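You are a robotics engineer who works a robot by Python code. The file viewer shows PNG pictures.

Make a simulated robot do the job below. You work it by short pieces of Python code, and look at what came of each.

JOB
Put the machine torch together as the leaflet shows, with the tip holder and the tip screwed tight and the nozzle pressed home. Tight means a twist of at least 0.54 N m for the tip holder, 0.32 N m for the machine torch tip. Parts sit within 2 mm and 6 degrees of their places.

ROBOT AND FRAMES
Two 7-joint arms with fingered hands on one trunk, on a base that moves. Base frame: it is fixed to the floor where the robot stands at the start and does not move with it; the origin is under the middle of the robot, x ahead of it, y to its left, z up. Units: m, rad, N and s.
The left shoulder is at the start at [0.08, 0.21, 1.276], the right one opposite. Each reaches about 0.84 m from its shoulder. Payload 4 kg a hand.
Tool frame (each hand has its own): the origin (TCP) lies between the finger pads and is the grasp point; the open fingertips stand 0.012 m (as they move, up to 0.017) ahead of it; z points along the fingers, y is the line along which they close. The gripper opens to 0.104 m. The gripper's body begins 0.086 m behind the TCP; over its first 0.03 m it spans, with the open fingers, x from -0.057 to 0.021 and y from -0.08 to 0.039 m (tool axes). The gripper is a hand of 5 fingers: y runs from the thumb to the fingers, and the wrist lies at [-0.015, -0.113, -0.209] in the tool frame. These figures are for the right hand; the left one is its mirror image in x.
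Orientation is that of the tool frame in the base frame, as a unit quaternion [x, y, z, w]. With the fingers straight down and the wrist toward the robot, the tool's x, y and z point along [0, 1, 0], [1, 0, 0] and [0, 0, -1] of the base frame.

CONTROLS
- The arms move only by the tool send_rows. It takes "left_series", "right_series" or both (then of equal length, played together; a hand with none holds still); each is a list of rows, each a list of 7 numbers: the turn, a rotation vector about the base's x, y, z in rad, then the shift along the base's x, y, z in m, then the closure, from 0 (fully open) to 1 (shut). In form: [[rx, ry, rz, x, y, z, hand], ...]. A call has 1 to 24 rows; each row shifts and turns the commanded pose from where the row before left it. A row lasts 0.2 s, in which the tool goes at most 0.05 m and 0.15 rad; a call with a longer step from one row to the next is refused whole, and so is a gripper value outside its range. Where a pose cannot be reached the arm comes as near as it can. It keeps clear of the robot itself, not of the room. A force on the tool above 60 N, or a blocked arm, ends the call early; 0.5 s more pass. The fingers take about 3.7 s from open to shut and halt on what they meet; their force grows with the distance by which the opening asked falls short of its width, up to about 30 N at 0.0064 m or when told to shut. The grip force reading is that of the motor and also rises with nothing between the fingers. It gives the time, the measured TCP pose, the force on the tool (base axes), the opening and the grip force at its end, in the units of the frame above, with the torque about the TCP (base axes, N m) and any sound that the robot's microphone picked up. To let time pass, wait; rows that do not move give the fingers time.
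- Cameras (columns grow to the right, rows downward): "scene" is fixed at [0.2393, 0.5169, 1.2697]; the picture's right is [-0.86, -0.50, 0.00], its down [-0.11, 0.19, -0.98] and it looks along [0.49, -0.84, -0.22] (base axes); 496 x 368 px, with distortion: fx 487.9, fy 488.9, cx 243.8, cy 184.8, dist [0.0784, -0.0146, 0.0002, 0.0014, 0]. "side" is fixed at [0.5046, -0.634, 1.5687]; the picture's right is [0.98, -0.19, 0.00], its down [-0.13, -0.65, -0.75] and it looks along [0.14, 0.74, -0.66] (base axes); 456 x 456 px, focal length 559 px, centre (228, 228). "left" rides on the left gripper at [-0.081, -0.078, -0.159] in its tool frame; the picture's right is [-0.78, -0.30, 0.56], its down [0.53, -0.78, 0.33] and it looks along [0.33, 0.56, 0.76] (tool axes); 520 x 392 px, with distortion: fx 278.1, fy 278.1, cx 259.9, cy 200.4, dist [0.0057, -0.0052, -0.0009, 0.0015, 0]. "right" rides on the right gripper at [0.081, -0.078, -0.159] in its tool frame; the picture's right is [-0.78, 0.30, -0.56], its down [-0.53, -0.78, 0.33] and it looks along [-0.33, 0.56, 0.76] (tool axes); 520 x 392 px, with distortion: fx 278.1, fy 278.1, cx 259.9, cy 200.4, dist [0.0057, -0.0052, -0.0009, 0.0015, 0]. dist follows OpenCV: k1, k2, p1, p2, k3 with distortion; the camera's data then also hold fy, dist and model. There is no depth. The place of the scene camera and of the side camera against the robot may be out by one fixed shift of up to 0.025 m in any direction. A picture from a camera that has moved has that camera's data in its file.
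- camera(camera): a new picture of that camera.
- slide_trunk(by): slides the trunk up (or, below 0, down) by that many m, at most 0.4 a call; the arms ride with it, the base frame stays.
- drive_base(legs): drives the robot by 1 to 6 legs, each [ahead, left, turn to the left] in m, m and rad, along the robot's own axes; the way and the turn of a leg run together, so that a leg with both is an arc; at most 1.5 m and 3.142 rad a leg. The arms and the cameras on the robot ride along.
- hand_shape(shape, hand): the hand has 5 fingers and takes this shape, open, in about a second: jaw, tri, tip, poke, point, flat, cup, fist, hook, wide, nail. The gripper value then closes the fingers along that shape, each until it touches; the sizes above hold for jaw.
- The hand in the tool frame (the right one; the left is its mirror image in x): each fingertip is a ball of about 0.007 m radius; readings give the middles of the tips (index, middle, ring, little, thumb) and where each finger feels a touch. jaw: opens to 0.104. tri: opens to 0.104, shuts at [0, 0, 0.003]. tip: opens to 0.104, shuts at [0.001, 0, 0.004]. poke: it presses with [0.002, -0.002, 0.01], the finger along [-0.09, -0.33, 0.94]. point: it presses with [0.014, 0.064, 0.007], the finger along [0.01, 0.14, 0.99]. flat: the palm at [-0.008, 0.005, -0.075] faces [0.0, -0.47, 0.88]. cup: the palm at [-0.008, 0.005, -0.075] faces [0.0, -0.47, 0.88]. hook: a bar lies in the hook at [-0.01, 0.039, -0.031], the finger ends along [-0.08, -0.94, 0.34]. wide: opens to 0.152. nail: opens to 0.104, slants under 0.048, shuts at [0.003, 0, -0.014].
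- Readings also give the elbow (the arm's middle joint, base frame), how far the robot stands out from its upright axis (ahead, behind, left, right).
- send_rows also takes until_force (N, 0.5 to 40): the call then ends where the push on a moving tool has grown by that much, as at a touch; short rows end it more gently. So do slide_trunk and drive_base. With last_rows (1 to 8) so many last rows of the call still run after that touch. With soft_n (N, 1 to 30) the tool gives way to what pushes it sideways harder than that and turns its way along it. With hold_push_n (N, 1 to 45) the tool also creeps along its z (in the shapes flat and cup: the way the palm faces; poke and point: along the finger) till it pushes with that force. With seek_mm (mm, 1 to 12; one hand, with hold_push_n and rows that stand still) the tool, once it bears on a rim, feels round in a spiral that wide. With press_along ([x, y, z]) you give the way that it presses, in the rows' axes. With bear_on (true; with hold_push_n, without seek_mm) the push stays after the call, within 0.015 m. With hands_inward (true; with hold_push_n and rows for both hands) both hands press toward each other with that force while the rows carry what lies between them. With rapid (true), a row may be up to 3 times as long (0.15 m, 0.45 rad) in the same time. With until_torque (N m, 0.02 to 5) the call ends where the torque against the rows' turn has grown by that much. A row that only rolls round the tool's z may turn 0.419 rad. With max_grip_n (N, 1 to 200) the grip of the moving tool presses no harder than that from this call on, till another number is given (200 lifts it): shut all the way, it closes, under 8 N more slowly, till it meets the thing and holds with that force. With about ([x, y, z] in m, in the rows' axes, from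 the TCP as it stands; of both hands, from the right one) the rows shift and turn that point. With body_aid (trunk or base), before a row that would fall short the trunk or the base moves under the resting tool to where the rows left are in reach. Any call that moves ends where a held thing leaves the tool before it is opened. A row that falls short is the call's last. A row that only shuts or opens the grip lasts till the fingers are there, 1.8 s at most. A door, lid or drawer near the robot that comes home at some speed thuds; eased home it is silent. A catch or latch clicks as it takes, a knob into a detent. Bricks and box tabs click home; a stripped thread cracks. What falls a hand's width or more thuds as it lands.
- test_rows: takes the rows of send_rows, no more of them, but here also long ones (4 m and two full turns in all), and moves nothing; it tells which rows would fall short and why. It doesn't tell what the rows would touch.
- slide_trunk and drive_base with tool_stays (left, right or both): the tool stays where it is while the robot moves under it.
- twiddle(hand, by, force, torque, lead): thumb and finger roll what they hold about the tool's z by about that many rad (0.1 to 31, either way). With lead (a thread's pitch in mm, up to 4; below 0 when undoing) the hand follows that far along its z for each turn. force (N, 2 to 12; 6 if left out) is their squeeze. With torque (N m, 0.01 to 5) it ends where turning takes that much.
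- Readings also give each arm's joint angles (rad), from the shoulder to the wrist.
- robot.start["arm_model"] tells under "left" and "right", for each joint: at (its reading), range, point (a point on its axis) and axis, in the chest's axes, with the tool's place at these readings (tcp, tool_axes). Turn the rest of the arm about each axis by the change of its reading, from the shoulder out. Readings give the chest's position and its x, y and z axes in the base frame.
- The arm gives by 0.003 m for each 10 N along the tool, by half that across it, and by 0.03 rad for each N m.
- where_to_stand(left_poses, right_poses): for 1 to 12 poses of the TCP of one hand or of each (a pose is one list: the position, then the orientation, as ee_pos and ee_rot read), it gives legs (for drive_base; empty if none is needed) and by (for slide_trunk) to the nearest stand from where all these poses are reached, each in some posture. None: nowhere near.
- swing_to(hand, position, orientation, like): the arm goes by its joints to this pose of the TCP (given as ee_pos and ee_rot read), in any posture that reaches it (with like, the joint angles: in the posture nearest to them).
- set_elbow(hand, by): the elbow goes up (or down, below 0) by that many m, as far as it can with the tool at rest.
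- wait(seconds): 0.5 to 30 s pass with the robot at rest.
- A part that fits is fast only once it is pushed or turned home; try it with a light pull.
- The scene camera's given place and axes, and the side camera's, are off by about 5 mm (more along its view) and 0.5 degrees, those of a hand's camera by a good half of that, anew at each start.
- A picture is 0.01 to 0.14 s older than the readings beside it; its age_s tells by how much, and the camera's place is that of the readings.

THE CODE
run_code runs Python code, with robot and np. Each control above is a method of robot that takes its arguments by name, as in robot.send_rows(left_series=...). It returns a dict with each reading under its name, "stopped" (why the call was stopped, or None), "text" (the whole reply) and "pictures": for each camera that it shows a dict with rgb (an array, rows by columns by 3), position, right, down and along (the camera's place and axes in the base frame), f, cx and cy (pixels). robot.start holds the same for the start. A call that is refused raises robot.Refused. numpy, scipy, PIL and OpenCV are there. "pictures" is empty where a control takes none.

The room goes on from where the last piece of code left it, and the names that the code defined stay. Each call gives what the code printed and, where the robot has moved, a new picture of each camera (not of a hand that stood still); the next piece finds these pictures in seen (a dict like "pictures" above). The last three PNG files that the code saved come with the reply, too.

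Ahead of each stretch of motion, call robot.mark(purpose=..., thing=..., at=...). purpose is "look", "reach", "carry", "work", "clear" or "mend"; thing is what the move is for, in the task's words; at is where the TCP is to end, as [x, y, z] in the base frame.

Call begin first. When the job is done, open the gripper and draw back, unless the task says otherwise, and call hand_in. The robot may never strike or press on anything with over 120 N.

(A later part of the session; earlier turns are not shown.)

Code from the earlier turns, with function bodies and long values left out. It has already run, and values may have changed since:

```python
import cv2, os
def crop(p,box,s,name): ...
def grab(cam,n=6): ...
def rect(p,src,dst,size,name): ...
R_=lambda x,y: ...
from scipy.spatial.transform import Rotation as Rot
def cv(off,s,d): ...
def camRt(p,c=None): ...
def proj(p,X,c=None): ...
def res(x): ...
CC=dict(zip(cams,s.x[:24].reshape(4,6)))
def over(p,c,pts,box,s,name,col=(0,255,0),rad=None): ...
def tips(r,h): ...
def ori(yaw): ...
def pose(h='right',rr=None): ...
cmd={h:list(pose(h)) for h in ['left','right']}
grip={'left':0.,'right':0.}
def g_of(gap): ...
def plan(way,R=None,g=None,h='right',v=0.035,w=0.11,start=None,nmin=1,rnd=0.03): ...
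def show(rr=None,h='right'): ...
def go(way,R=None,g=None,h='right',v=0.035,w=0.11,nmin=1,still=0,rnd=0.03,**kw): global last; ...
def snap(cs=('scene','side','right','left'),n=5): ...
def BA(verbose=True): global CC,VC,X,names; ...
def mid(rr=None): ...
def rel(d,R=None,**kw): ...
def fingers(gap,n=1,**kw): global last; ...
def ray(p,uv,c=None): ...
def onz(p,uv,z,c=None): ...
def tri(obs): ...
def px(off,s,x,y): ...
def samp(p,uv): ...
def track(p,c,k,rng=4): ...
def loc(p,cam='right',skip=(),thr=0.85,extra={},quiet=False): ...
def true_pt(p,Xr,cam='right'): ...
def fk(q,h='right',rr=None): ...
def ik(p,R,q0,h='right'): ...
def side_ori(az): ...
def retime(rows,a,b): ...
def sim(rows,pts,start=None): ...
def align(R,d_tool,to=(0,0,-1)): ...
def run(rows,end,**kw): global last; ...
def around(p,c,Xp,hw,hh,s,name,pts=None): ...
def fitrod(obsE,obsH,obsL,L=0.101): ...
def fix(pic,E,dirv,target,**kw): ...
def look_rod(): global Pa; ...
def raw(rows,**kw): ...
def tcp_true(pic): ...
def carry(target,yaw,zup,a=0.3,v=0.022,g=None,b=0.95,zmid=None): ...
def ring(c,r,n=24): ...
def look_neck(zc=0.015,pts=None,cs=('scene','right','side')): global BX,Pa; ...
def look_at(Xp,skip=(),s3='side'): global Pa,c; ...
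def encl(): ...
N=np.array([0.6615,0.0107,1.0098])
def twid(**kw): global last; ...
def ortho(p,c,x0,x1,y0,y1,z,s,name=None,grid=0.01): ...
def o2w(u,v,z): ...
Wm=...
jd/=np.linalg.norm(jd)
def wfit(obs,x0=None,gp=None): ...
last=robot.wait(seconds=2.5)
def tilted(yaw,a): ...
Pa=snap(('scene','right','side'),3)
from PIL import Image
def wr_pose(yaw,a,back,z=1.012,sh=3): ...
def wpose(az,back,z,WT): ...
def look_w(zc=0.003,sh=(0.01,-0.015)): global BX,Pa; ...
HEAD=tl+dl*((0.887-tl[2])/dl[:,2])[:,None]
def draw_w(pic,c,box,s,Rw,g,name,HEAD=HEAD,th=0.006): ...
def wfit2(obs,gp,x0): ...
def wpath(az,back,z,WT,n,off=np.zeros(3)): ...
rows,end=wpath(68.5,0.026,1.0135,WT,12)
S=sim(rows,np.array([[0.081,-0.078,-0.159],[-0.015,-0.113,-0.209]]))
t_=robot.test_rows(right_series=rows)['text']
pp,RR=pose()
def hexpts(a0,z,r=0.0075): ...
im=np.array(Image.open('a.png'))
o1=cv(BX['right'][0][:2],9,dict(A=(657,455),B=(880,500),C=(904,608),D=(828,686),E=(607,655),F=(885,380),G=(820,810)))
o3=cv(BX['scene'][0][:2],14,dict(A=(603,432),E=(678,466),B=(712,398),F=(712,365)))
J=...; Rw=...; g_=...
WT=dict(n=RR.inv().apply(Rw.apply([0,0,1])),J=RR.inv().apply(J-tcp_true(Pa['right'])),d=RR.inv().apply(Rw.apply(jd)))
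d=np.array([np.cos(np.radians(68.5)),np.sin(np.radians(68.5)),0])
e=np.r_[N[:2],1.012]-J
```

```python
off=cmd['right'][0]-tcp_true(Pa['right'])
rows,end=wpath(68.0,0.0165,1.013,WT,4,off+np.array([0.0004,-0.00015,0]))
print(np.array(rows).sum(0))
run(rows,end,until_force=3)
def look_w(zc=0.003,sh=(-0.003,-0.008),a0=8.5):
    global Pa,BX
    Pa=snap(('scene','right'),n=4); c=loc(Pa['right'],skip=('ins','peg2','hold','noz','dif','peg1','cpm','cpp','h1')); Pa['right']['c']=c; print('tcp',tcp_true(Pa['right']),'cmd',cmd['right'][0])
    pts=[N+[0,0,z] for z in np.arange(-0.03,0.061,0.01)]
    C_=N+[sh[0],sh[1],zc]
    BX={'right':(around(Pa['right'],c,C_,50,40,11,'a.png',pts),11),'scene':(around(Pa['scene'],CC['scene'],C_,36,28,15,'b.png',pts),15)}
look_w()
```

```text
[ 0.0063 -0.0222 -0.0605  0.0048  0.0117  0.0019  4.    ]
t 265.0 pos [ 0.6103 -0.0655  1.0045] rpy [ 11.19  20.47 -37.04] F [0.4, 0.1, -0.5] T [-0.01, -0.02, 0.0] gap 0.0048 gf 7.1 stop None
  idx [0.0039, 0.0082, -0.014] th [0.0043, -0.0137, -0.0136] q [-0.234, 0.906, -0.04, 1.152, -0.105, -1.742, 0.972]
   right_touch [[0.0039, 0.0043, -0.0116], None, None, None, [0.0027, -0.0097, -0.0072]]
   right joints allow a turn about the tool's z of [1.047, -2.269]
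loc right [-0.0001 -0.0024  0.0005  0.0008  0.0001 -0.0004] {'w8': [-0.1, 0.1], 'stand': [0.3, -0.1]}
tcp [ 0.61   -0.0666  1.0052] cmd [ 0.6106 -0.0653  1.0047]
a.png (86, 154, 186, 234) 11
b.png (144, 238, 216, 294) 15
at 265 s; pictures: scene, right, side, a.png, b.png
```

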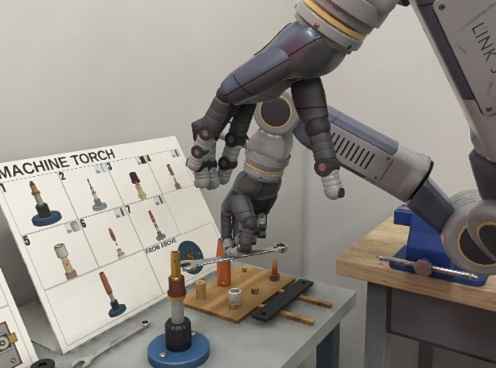

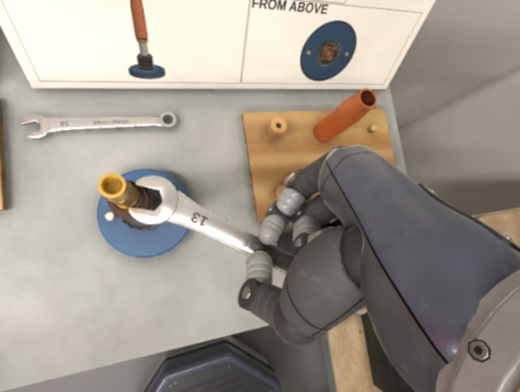

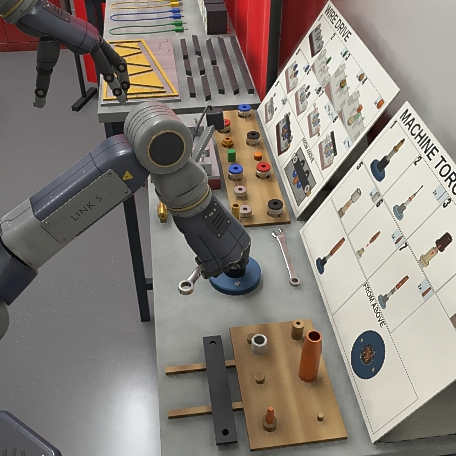

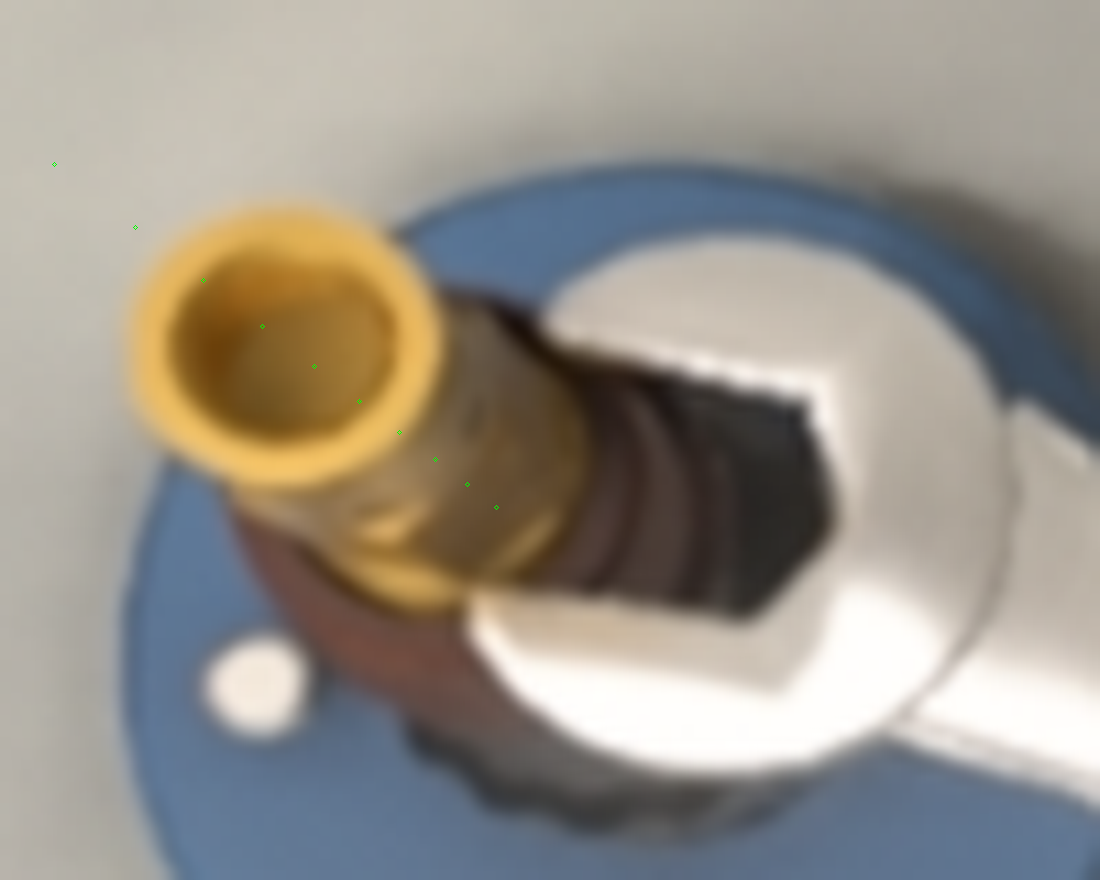

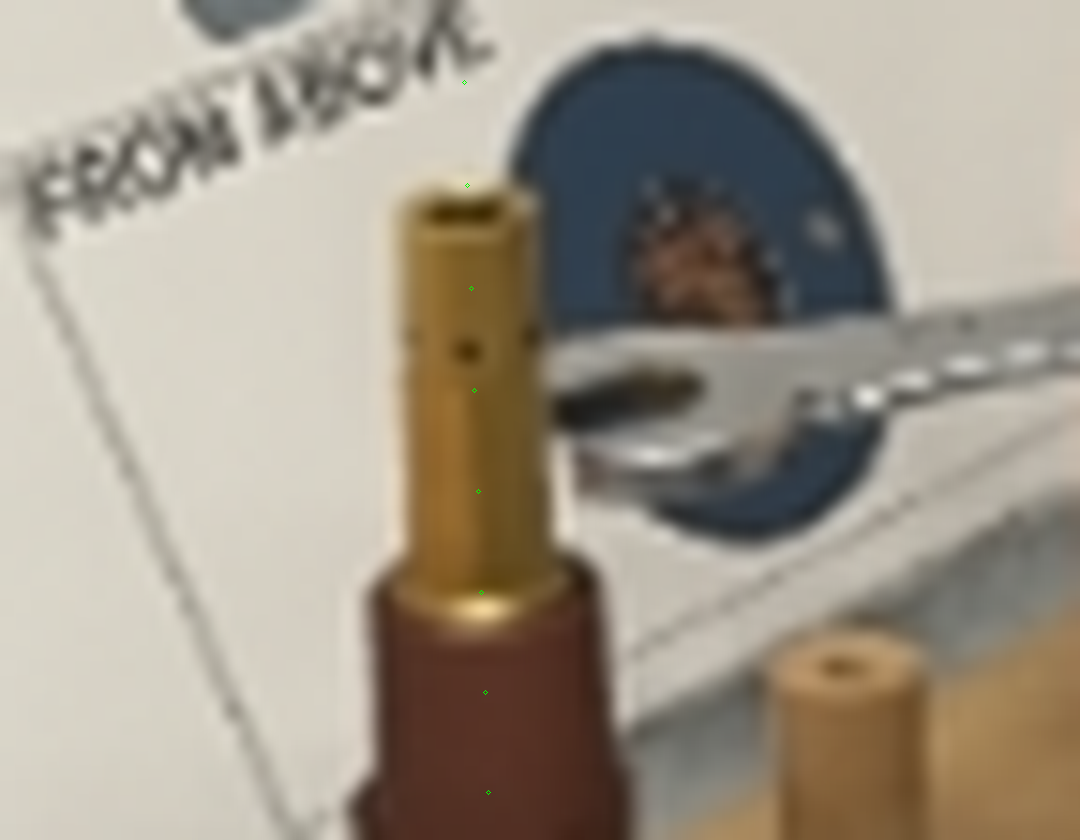

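```python
pp,RR=pose()
o1=cv(BX['right'][0][:2],11,dict(A=(541,333),B=(808,392),C=(838,522),D=(752,621),E=(474,590),F=(815,243),G=(735,772)))
o3=cv(BX['scene'][0][:2],15,dict(E=(570,448),B=(632,370)))
Rw,J,g_=wfit2([(Pa['right'],Pa['right']['c'],o1),(Pa['scene'],CC['scene'],o3)],pp+RR.apply([0.002,-0.004,-0.009]),[0,0,-0.5])
top=onz(Pa['right'],[px(BX['right'][0][:2],11,285,342)],1.0372,Pa['right']['c'])[0]; print('holder top seen at',top,'N',N)
d=np.array([np.cos(np.radians(68.5)),np.sin(np.radians(68.5)),0])
for nm,ax in (('N',N),('seen',top)):
    e=np.r_[ax[:2],1.012]-J; print(nm,'ahead',e@d,'left',np.cross(d,e)[2],'up',e[2])
draw_w(Pa['right'],Pa['right']['c'],BX['right'][0],11,Rw,g_,'a.png',th=0.005)
im=np.array(Image.open('a.png'))
for z,col in ((1.0018,(0,255,255)),(J[2]+0.003,(0,0,255))):
    q=(proj(Pa['right'],np.array(hexpts(8.5,z))+np.r_[top[:2]-N[:2],0],Pa['right']['c'])+.5-BX['right'][0][:2])*11; cv2.polylines(im,[q.astype(np.int32)],True,col,1)
Image.fromarray(im).save('a.png')
```

```text
[-0.1 -1.4 -1.4  0.1  1.2  0.3 -0.7  0.7  0.3 -0.9 -0.3  1.5  0.2 -0.7  1.5  0.4 -0.1 -0.3 -0.5 -2.1  0.2]
grip pt [ 0.6089 -0.0692  1.015 ] jaw [ 0.6548 -0.0045  1.0119] az 68.04080548419131 normal [0.0104 0.0246 0.9996]
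holder top seen at [0.6612 0.0104 1.0372] N [0.6615 0.0107 1.0098]
N ahead 0.01663465126817133 left -0.0006752928769613604 up 0.0001061730787006443
seen ahead 0.01625386481418989 left -0.0005236904494106565 up 0.0001061730787006443
at 265 s; pictures: a.png
```

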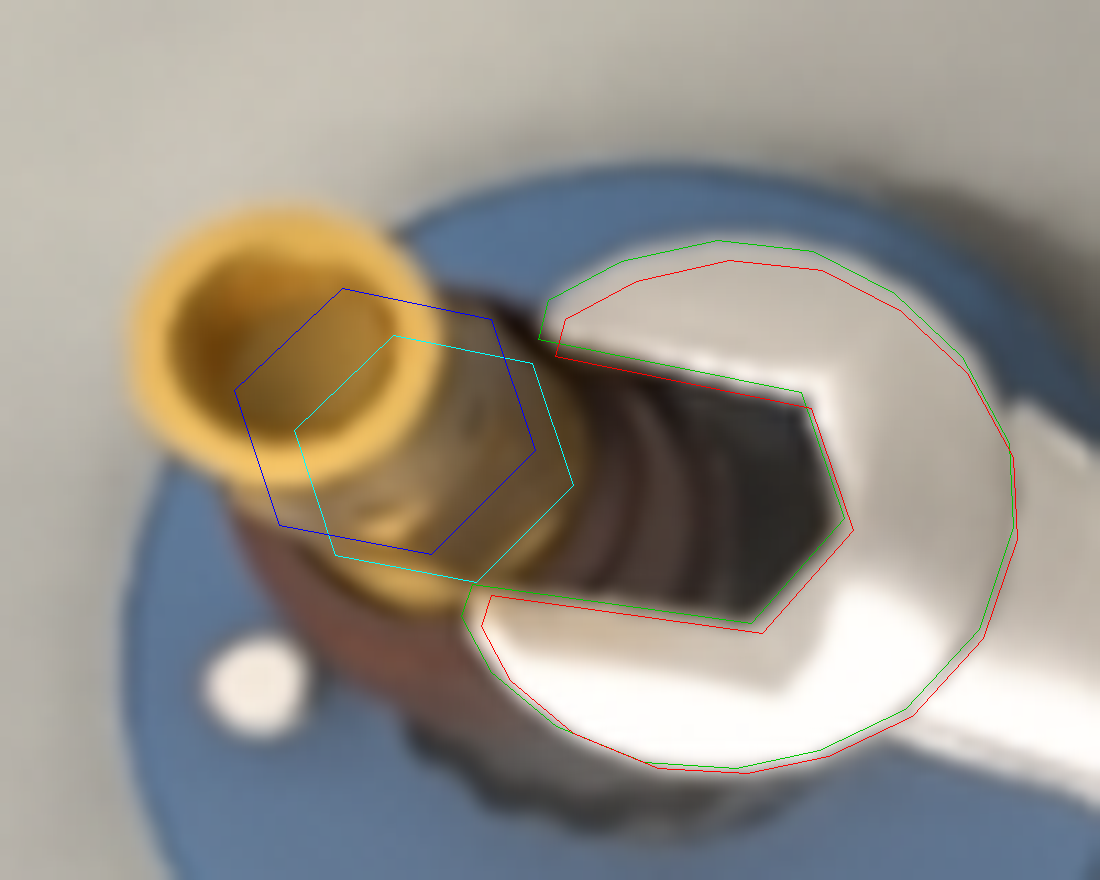

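```python
rt=np.array([d[1],-d[0],0])
robot.mark(purpose='work',thing='tip holder',at=(cmd['right'][0]+d*0.0168).tolist())
raw([np.r_[0,0,0,rt*0.0008+d*0.0008+[0,0,0.0005]]]+[np.r_[0,0,0,d*0.002]]*2+[np.r_[0,0,0,d*0.003]]*3+[np.r_[0,0,0,d*0.0015]]*2,until_force=3)
look_w(sh=(0,-0.003))
```

```text
t 267.2 pos [ 0.6149 -0.0503  1.0069] rpy [ 11.35  20.52 -37.01] F [-1.4, -1.3, -0.9] T [0.01, -0.01, 0.01] gap 0.0052 gf 7.7 stop stopped in row 8 (right hand): the force on the tool changed by as much as was asked; the commanded pose now lies on the row's line, as far along as the tool got
  idx [0.0039, 0.0082, -0.014] th [0.0031, -0.0131, -0.014] q [-0.26, 0.939, -0.044, 1.096, -0.108, -1.724, 1.0]
   right_touch [[0.0036, 0.004, -0.0119], None, None, None, [0.0008, -0.008, -0.007]]
   right joints allow a turn about the tool's z of [0.873, -2.269]
   stopped in row 8 (right hand) the force on the tool changed by as much as was asked; the commanded pose now lies on the row's line, as far along as the tool got
loc right [ 0.0018 -0.0011 -0.0003  0.0004  0.0006 -0.0002] {'w8': [-0.1, 0.0], 'stand': [0.1, 0.0]}
tcp [ 0.6138 -0.0506  1.0071] cmd [ 0.6149 -0.0503  1.0069]
a.png (104, 157, 204, 237) 11
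b.png (140, 239, 212, 295) 15
at 267 s; pictures: scene, right, side, a.png, b.png
```

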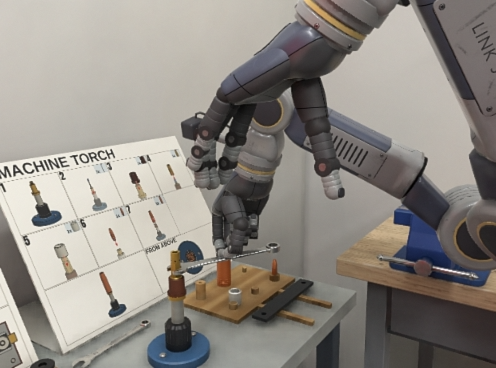

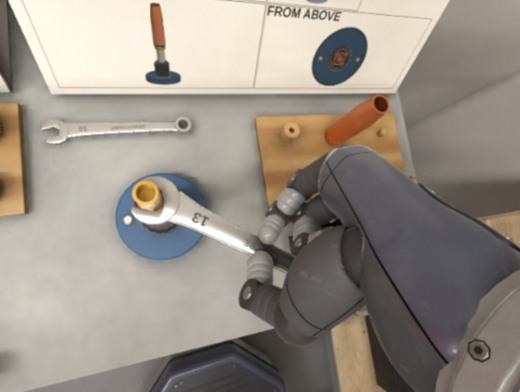

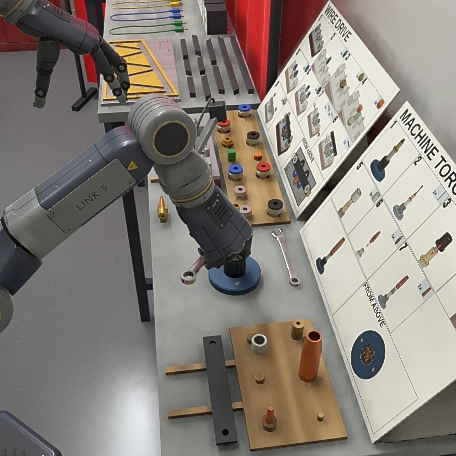

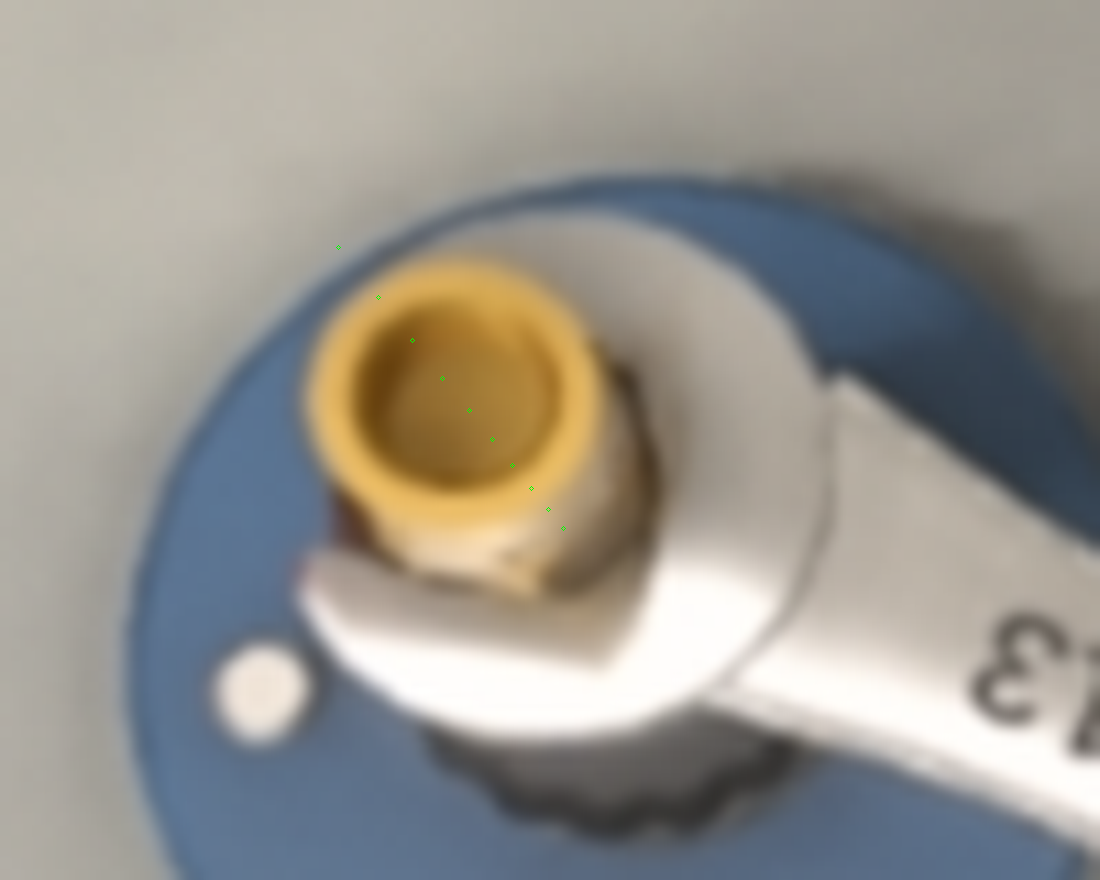

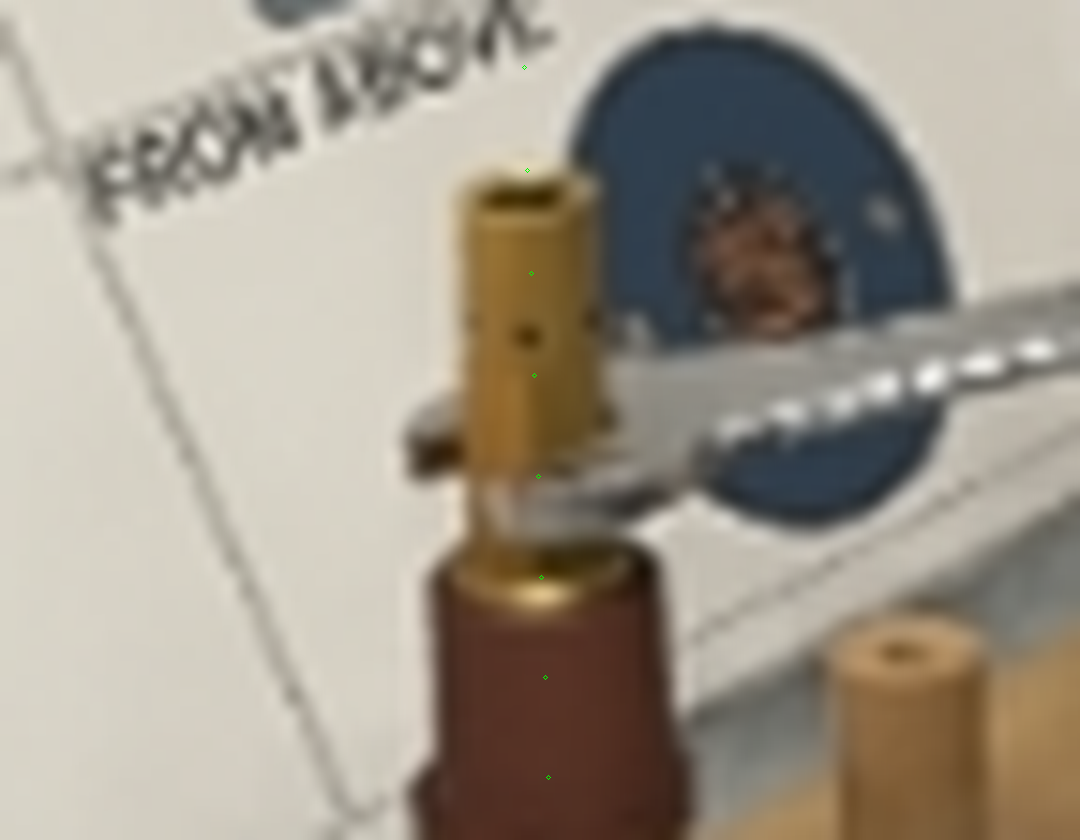

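```python
def arc_rows(da,n,ax):
    p=cmd['right'][0].copy(); rows=[]
    for i in range(n):
        q=np.r_[ax[:2],p[2]]+Rot.from_rotvec([0,0,da]).apply(p-np.r_[ax[:2],p[2]]); rows.append(np.r_[0,0,da,q-p]); p=q
    return rows
def ntorque(ax):
    p=pose()[0]; F=np.array(last.get('right_mean force',last['right_ft_force'])); T=np.array(last['right_torque'])
    r=p-ax; tz=np.cross(r,F)[2]; rr=r[:2]/np.linalg.norm(r[:2]); print('   neck torque from F %.3f, +Tz %.3f, radial F %.2f'%(tz,tz+T[2],F[:2]@rr)); return tz+T[2]
AX=N+np.array([0.0008,0.0004,0])
rows=arc_rows(-0.012,24,AX)
robot.mark(purpose='work',thing='tip holder',at=(cmd['right'][0]+np.array(rows)[:,3:].sum(0)).tolist())
raw(rows,until_force=5,max_grip_n=11); ntorque(AX); print(last['text'][-400:])
look_w(sh=(0,-0.003))
```

```text
t 271.1 pos [ 0.606  -0.0446  1.0056] rpy [ 11.21  20.52 -47.32] F [1.6, -1.7, -1.3] T [-0.01, -0.03, -0.01] gap 0.0049 gf 10.8 stop stopped in row 17 (right hand): the force on the tool changed by as much as was asked; the commanded pose now lies on the row's line, as far along as the tool got
  idx [0.0034, 0.0088, -0.0131] th [0.0018, -0.0129, -0.0153] q [-0.307, 0.92, -0.037, 1.127, -0.182, -1.777, 1.192]
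   right_touch [[0.0031, 0.0046, -0.0119], None, None, None, [0.0011, -0.0077, -0.0078]]
   right joints allow a turn about the tool's z of [1.047, -2.618]
   stopped in row 17 (right hand) the force on the tool changed by as much as was asked; the commanded pose now lies on the row's line, as far along as the tool got
   neck torque from F 0.185, +Tz 0.175, radial F 0.06
wn, up): [-0.653, 0.187]
robot x, y, heading: [-0.0027, -0.0013, -0.001]
stands out: [0.656, 0.27, 0.3, 0.292]
chest position: [0.0048, -0.0005, 1.2769]
chest axes: [[1.0, 0.0001, -0.0033], [-0.0001, 1.0, 0.0004], [0.0033, -0.0004, 1.0]]
stopped in row 17 (right hand): the force on the tool changed by as much as was asked; the commanded pose now lies on the row's line, as far along as the tool got
loc right [ 0.0008 -0.0013  0.0007  0.0004  0.0003 -0.0002] {'w8': [-0.1, 0.1], 'stand': [0.1, -0.1]}
tcp [ 0.6053 -0.0449  1.006 ] cmd [ 0.606  -0.0446  1.0056]
a.png (100, 159, 200, 239) 11
b.png (140, 239, 212, 295) 15
at 271 s; pictures: scene, right, side, a.png, b.png
```

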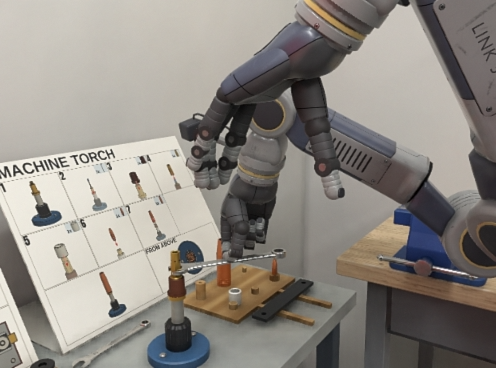

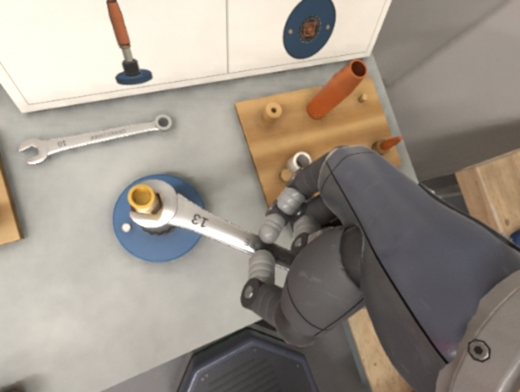

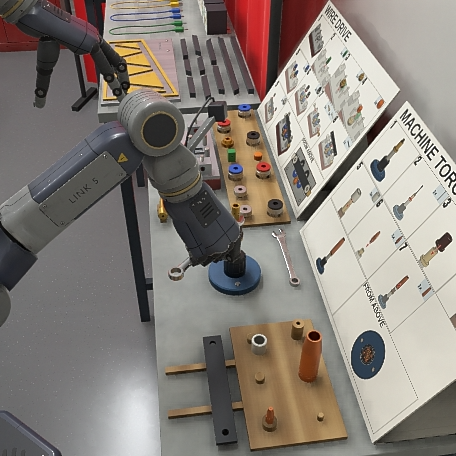

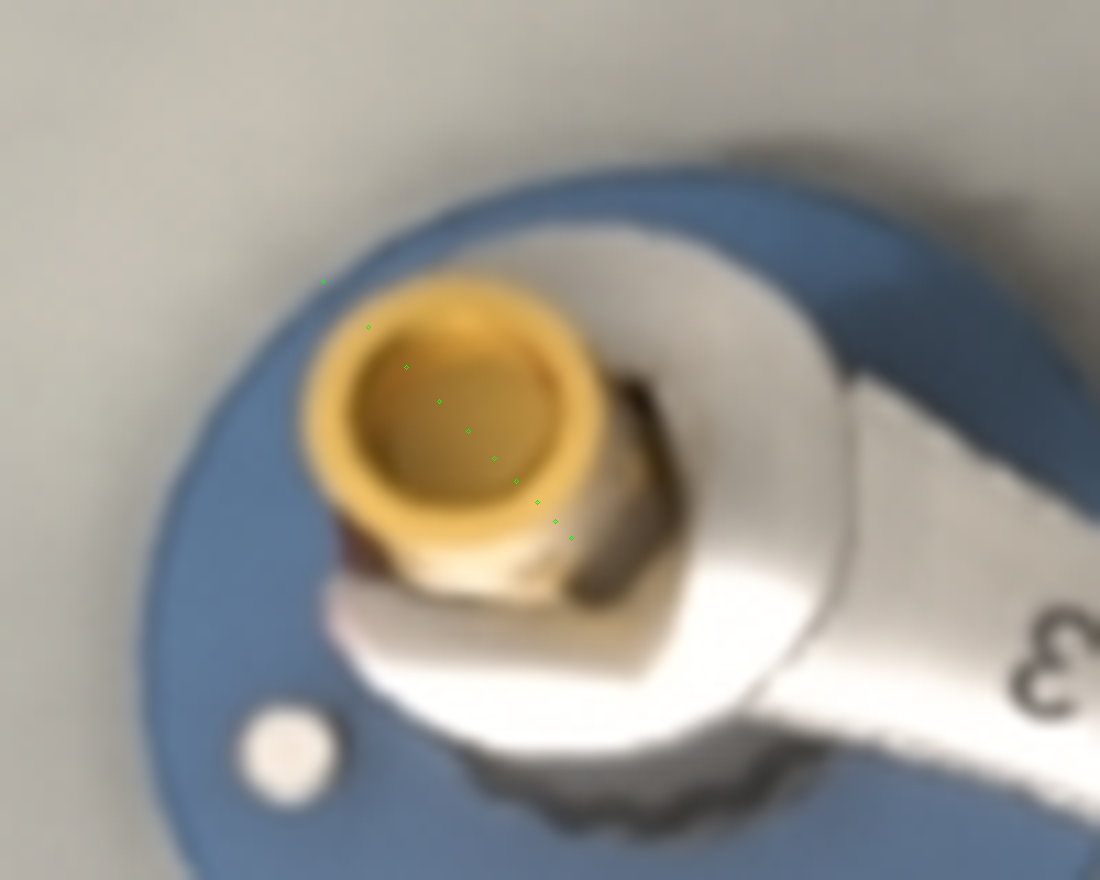

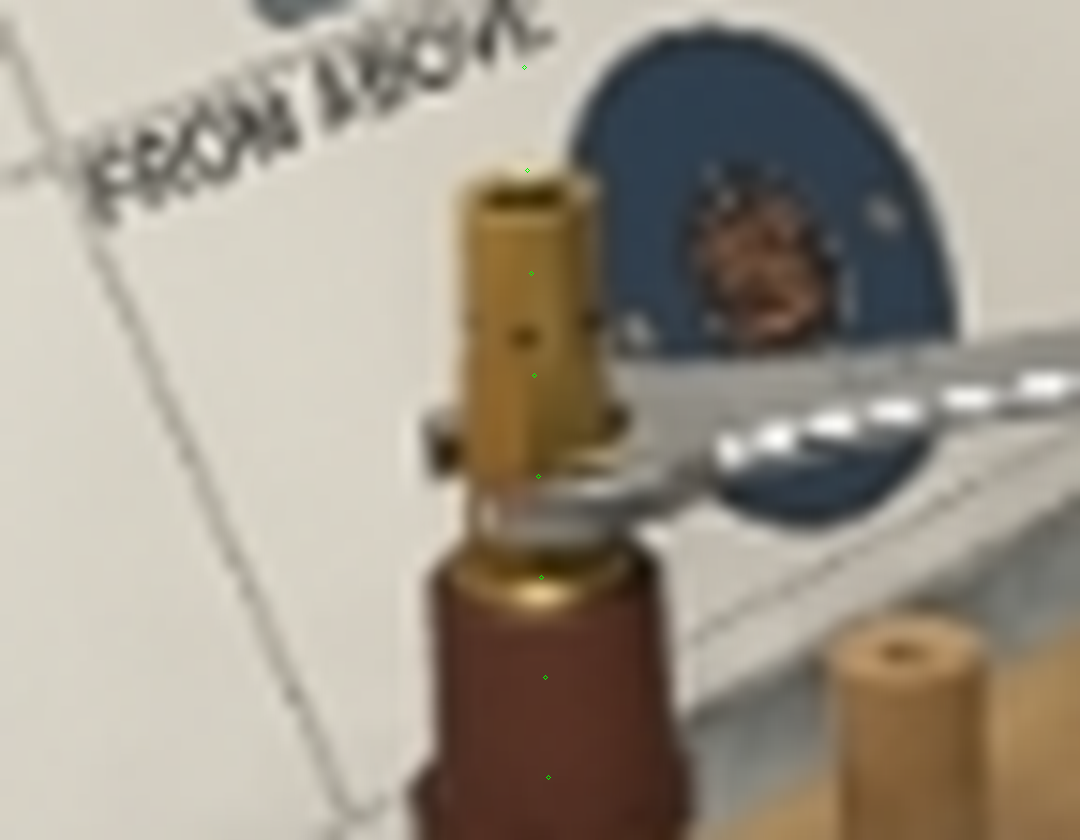

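```python
def tighten(goal,first,step,nmax,AX,inw=0.0008):
    for i in range(nmax):
        rows=arc_rows(-0.012,first if i==0 else step,AX)
        if i==0:
            e=AX-cmd['right'][0]; e[2]=0; rows[0][3:]+=e/np.linalg.norm(e)*inw
        raw(rows,until_force=10); tq=ntorque(AX)
        tch=last.get('right_touch')
        if tq>goal or last['stopped'] or not tch or tch[0] is None or tch[4] is None or 'sound' in last['text']: break
tighten(0.62,5,3,5,AX)
look_w(sh=(0,-0.003))
```

```text
t 272.7 pos [ 0.6051 -0.0424  1.0048] rpy [ 11.3   20.24 -51.59] F [2.6, -3.7, -0.5] T [0.02, 0.03, 0.02] gap 0.0057 gf 10.9 stop None
  idx [0.0029, 0.0086, -0.0135] th [0.0013, -0.0121, -0.0142] q [-0.326, 0.918, -0.031, 1.131, -0.213, -1.792, 1.274]
   right_touch [[0.0027, 0.0052, -0.0127], None, None, None, [0.0006, -0.0072, -0.0081]]
   right joints allow a turn about the tool's z of [1.047, -2.793]
   neck torque from F 0.351, +Tz 0.371, radial F 0.63
t 273.5 pos [ 0.6031 -0.0396  1.0045] rpy [ 11.22  20.33 -53.29] F [5.6, -2.9, -1.0] T [-0.01, 0.04, 0.0] gap 0.0057 gf 11.1 stop None
  idx [0.0029, 0.0086, -0.0135] th [0.0013, -0.0121, -0.0142] q [-0.337, 0.918, -0.031, 1.134, -0.223, -1.805, 1.304]
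   right_touch [[0.0034, 0.0047, -0.0111], None, None, None, [0.0007, -0.007, -0.0078]]
   right joints allow a turn about the tool's z of [1.047, -2.793]
   neck torque from F 0.456, +Tz 0.456, radial F -2.37
t 274.6 pos [ 0.6011 -0.0365  1.0051] rpy [ 11.08  20.36 -55.76] F [4.8, -4.7, -0.9] T [0.0, 0.02, 0.0] gap 0.0059 gf 10.6 stop None
  idx [0.0023, 0.0095, -0.0139] th [0.0013, -0.0121, -0.0142] q [-0.351, 0.92, -0.028, 1.131, -0.239, -1.817, 1.353]
   right_touch [[0.0026, 0.0058, -0.0121], None, None, None, [0.0, -0.0068, -0.0076]]
   right joints allow a turn about the tool's z of [1.047, -2.967]
   neck torque from F 0.516, +Tz 0.516, radial F -0.90
t 276.5 pos [ 0.5997 -0.0388  1.0047] rpy [ 10.84  20.53 -58.34] F [4.0, -4.5, -1.1] T [0.01, 0.11, -0.03] gap 0.0002 gf 9.9 stop stopped in row 3 (right hand): the held thing left the tool; the commanded pose is now the measured one
  idx [0.0056, 0.0069, -0.0118] th [0.0041, -0.0045, -0.0189] q [-0.354, 0.922, -0.021, 1.126, -0.251, -1.829, 1.389]
   right_touch [[0.0082, 0.0018, -0.0081], None, None, None, [0.0019, 0.0017, -0.0121]]
   right joints allow a turn about the tool's z of [1.047, -2.967]
   stopped in row 3 (right hand) the held thing left the tool; the commanded pose is now the measured one
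   neck torque from F 0.481, +Tz 0.451, radial F -0.32
loc right [-0.0007 -0.001   0.0003  0.0004 -0.     -0.001 ] {'w8': [-0.2, 0.1], 'stand': [0.3, -0.1]}
tcp [ 0.5995 -0.0391  1.0058] cmd [ 0.5997 -0.0388  1.0047]
a.png (92, 168, 192, 248) 11
b.png (140, 239, 212, 295) 15
at 276 s; pictures: scene, right, side, a.png, b.png
```

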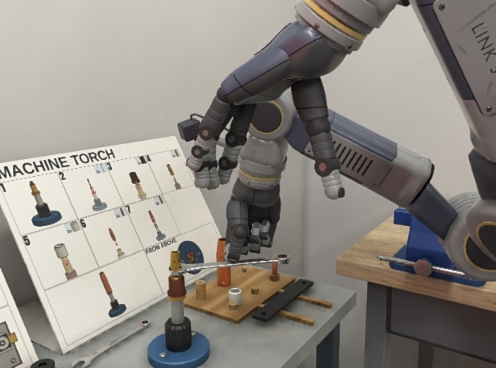

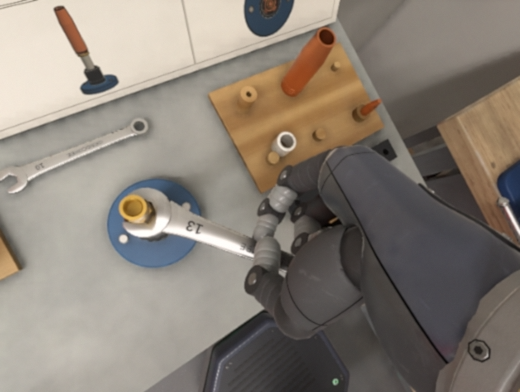

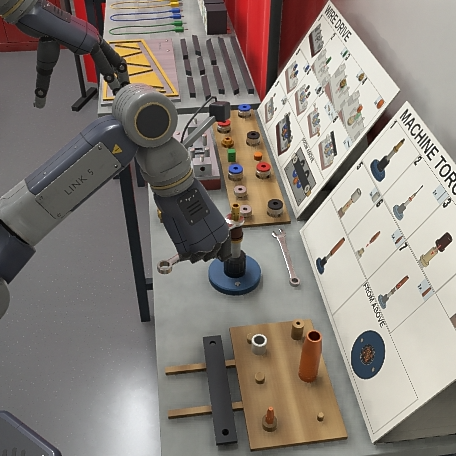

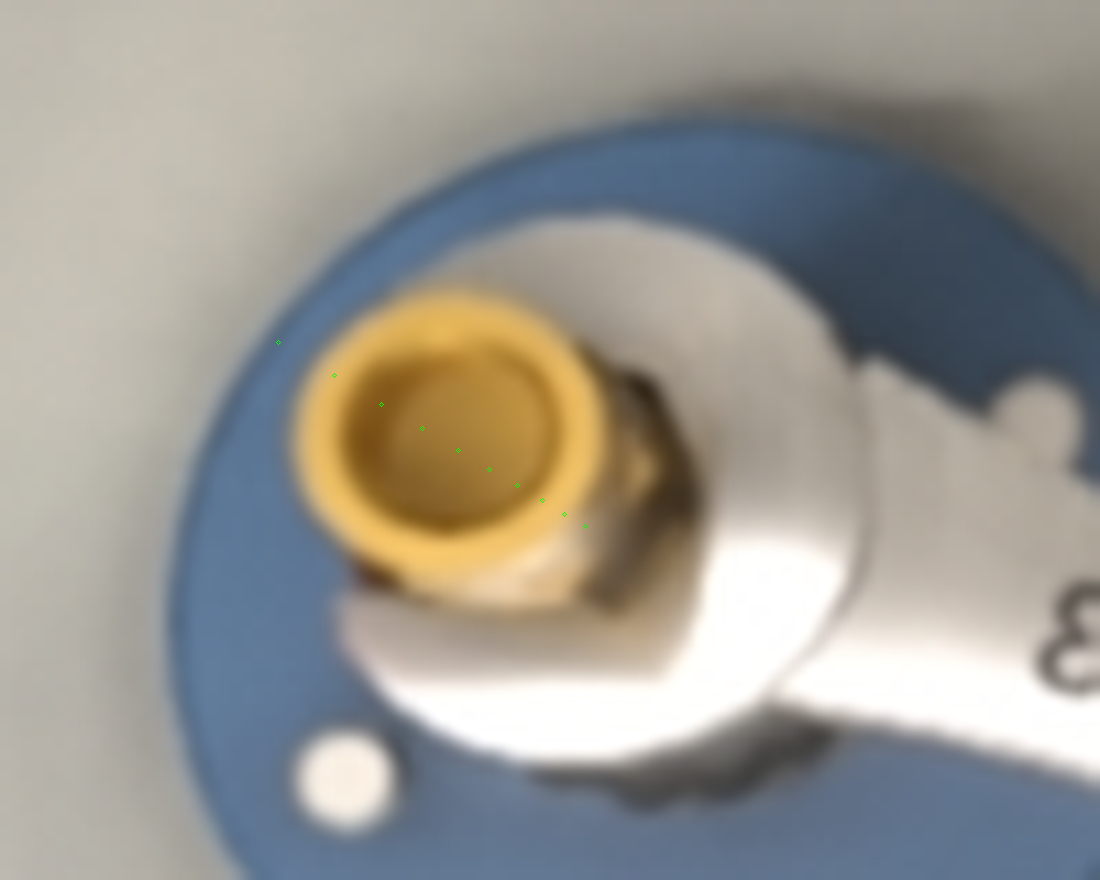

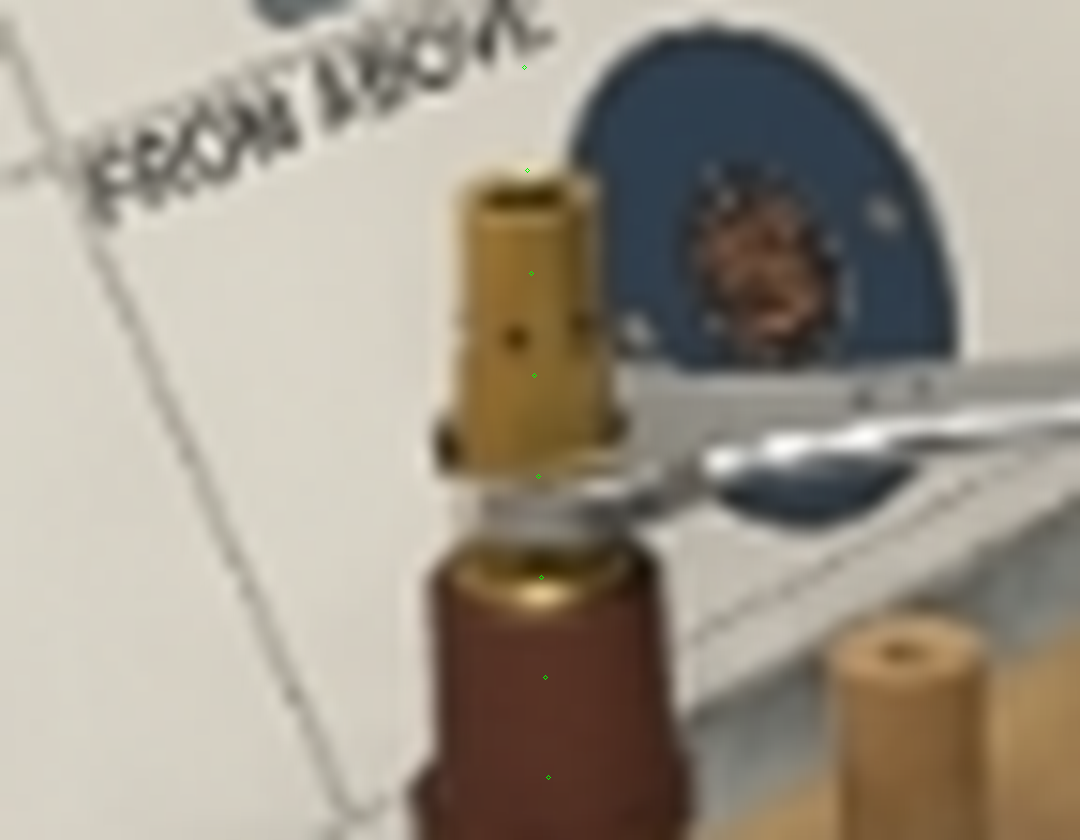

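```python
Pb=snap(('scene','right','side','left'),n=5)
pp,RR=pose()
around(Pb['scene'],CC['scene'],pp+[0,0,0.012],45,28,13,'a.png')
around(Pb['right'],CC['right'],pp+[0,0,0.012],50,45,11,'b.png')
around(Pb['left'],CC['left'],pp+[0,0,0.012],70,55,9,'c.png')
print(tips(last,'right')[[0,4]], pp+RR.apply([last['right_touch'][0],last['right_touch'][4]]))
```

```text
a.png (186, 234, 276, 290) 13
b.png (211, 207, 311, 297) 11
c.png (331, 52, 471, 162) 9
[[ 0.6082 -0.0464  1.0141]
 [ 0.6014 -0.0407  1.0244]] [[ 0.6079 -0.0396  1.013 ]
 [ 0.6024 -0.044   1.0156]]
at 276 s; pictures: a.png, b.png, c.png
```

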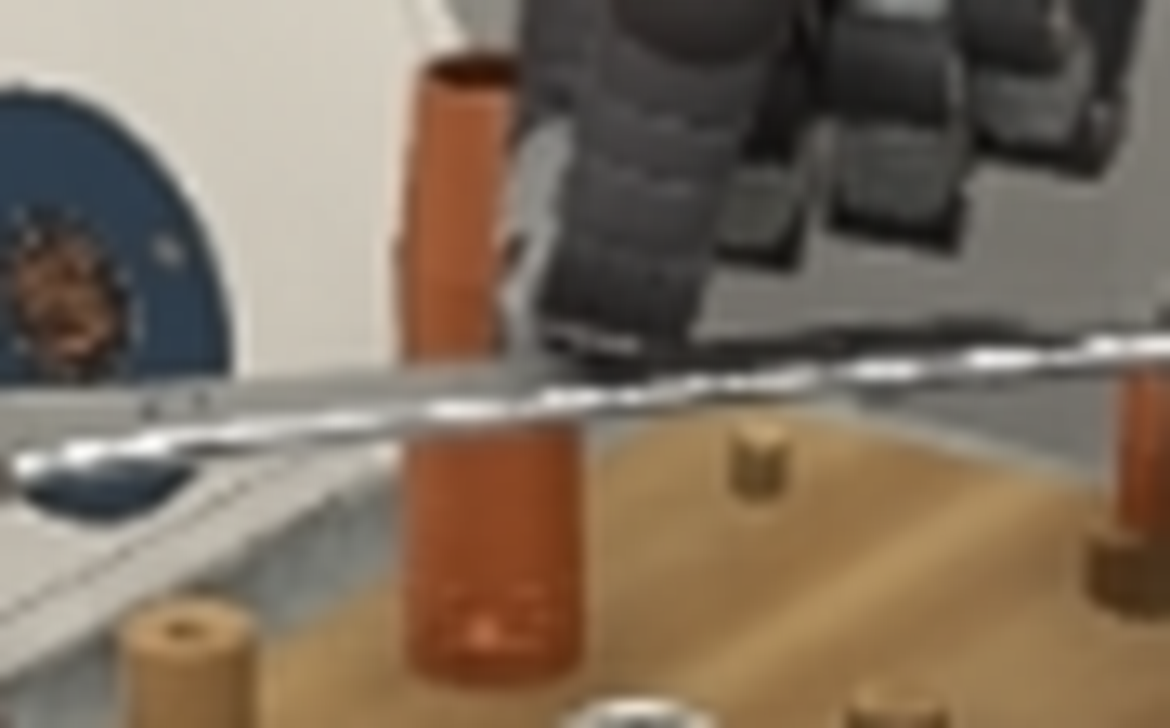

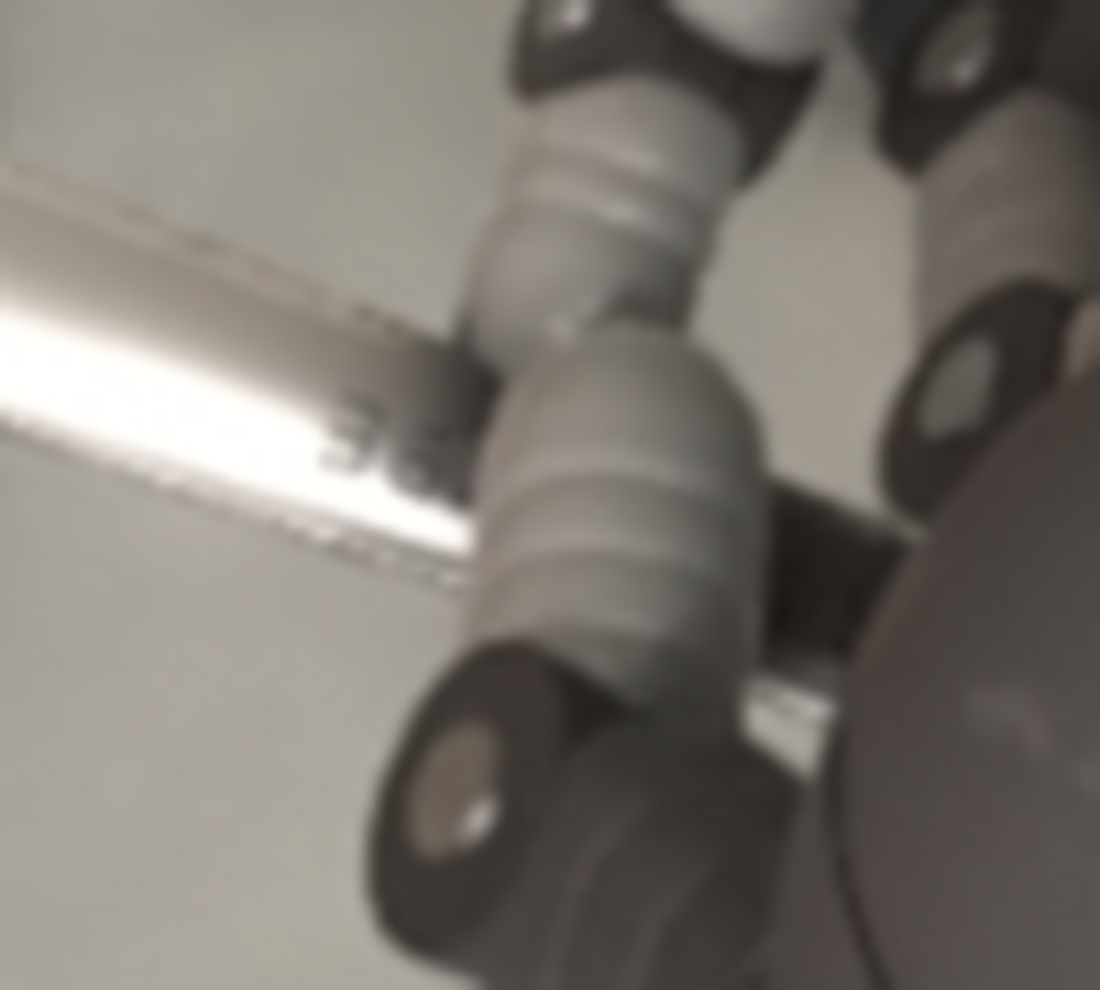

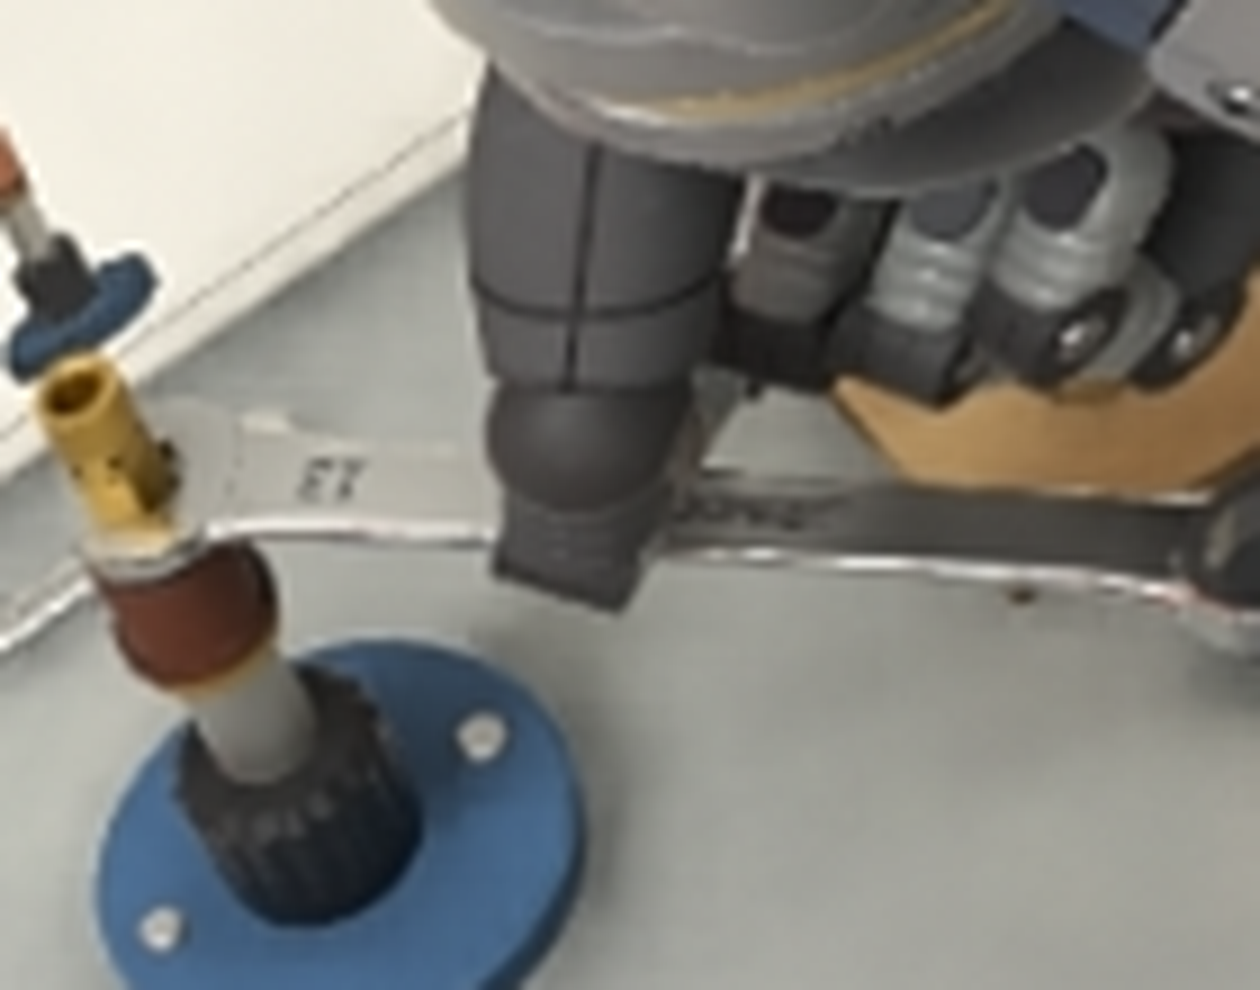

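```python
crop(Pb['scene'],(255,240,305,275),18,'a.png')
crop(Pb['side'],(145,235,245,285),11,'b.png')
crop(Pb['left'],(300,40,520,200),5,'c.png')
print(last['text'])
```

```text
t: 276.5
left_ee_pos: [0.4527, 0.1223, 1.1799]
left_ee_rot: [0.708, 0.707, 0.0, -0.002]
left_ft_force: [0.1, -0.4, -0.6]
left_torque: [-0.05, -0.03, 0.0]
left_finger_gap: 0.1036
left_finger_force: 0.1
left_shape: jaw
left_fingertips: [[-0.0063, 0.0573, 0.0032], [0.0109, 0.0587, 0.0041], [0.0283, 0.0601, -0.0003], [0.0425, 0.0571, -0.0187], [-0.0006, -0.0595, 0.0024]]
left_joint angles: [-0.887, 1.161, 0.679, 2.012, -0.935, -2.012, -0.515]
left_elbow: [0.2401, -0.0057, 1.1428]
right_ee_pos: [0.5997, -0.0388, 1.0047]
right_ee_rot: [0.947, 0.251, 0.041, -0.196]
right_ft_force: [4.0, -4.5, -1.1]
right_torque: [0.01, 0.11, -0.03]
right_finger_gap: 0.0002
right_finger_force: 9.9
right_shape: nail
right_fingertips: [[0.0056, 0.0069, -0.0118], [-0.0086, -0.0018, -0.059], [-0.0248, -0.0054, -0.0655], [-0.0374, -0.0065, -0.0707], [0.0041, -0.0045, -0.0189]]
right_touch: [[0.0082, 0.0018, -0.0081], -, -, -, [0.0019, 0.0017, -0.0121]]
right_joint angles: [-0.354, 0.922, -0.021, 1.126, -0.251, -1.829, 1.389]
right_elbow: [0.2909, -0.132, 1.0809]
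right joints allow a turn about the tool's z of: [1.047, -2.967]
trunk travel left (down, up): [-0.653, 0.187]
robot x, y, heading: [-0.0027, -0.0013, -0.001]
stands out: [0.642, 0.27, 0.3, 0.294]
chest position: [0.0037, -0.0012, 1.2774]
chest axes: [[1.0, 0.0001, -0.0034], [-0.0001, 1.0, 0.001], [0.0034, -0.001, 1.0]]
stopped in row 3 (right hand): the held thing left the tool; the commanded pose is now the measured one
at 276 s; pictures: a.png, b.png, c.png
```

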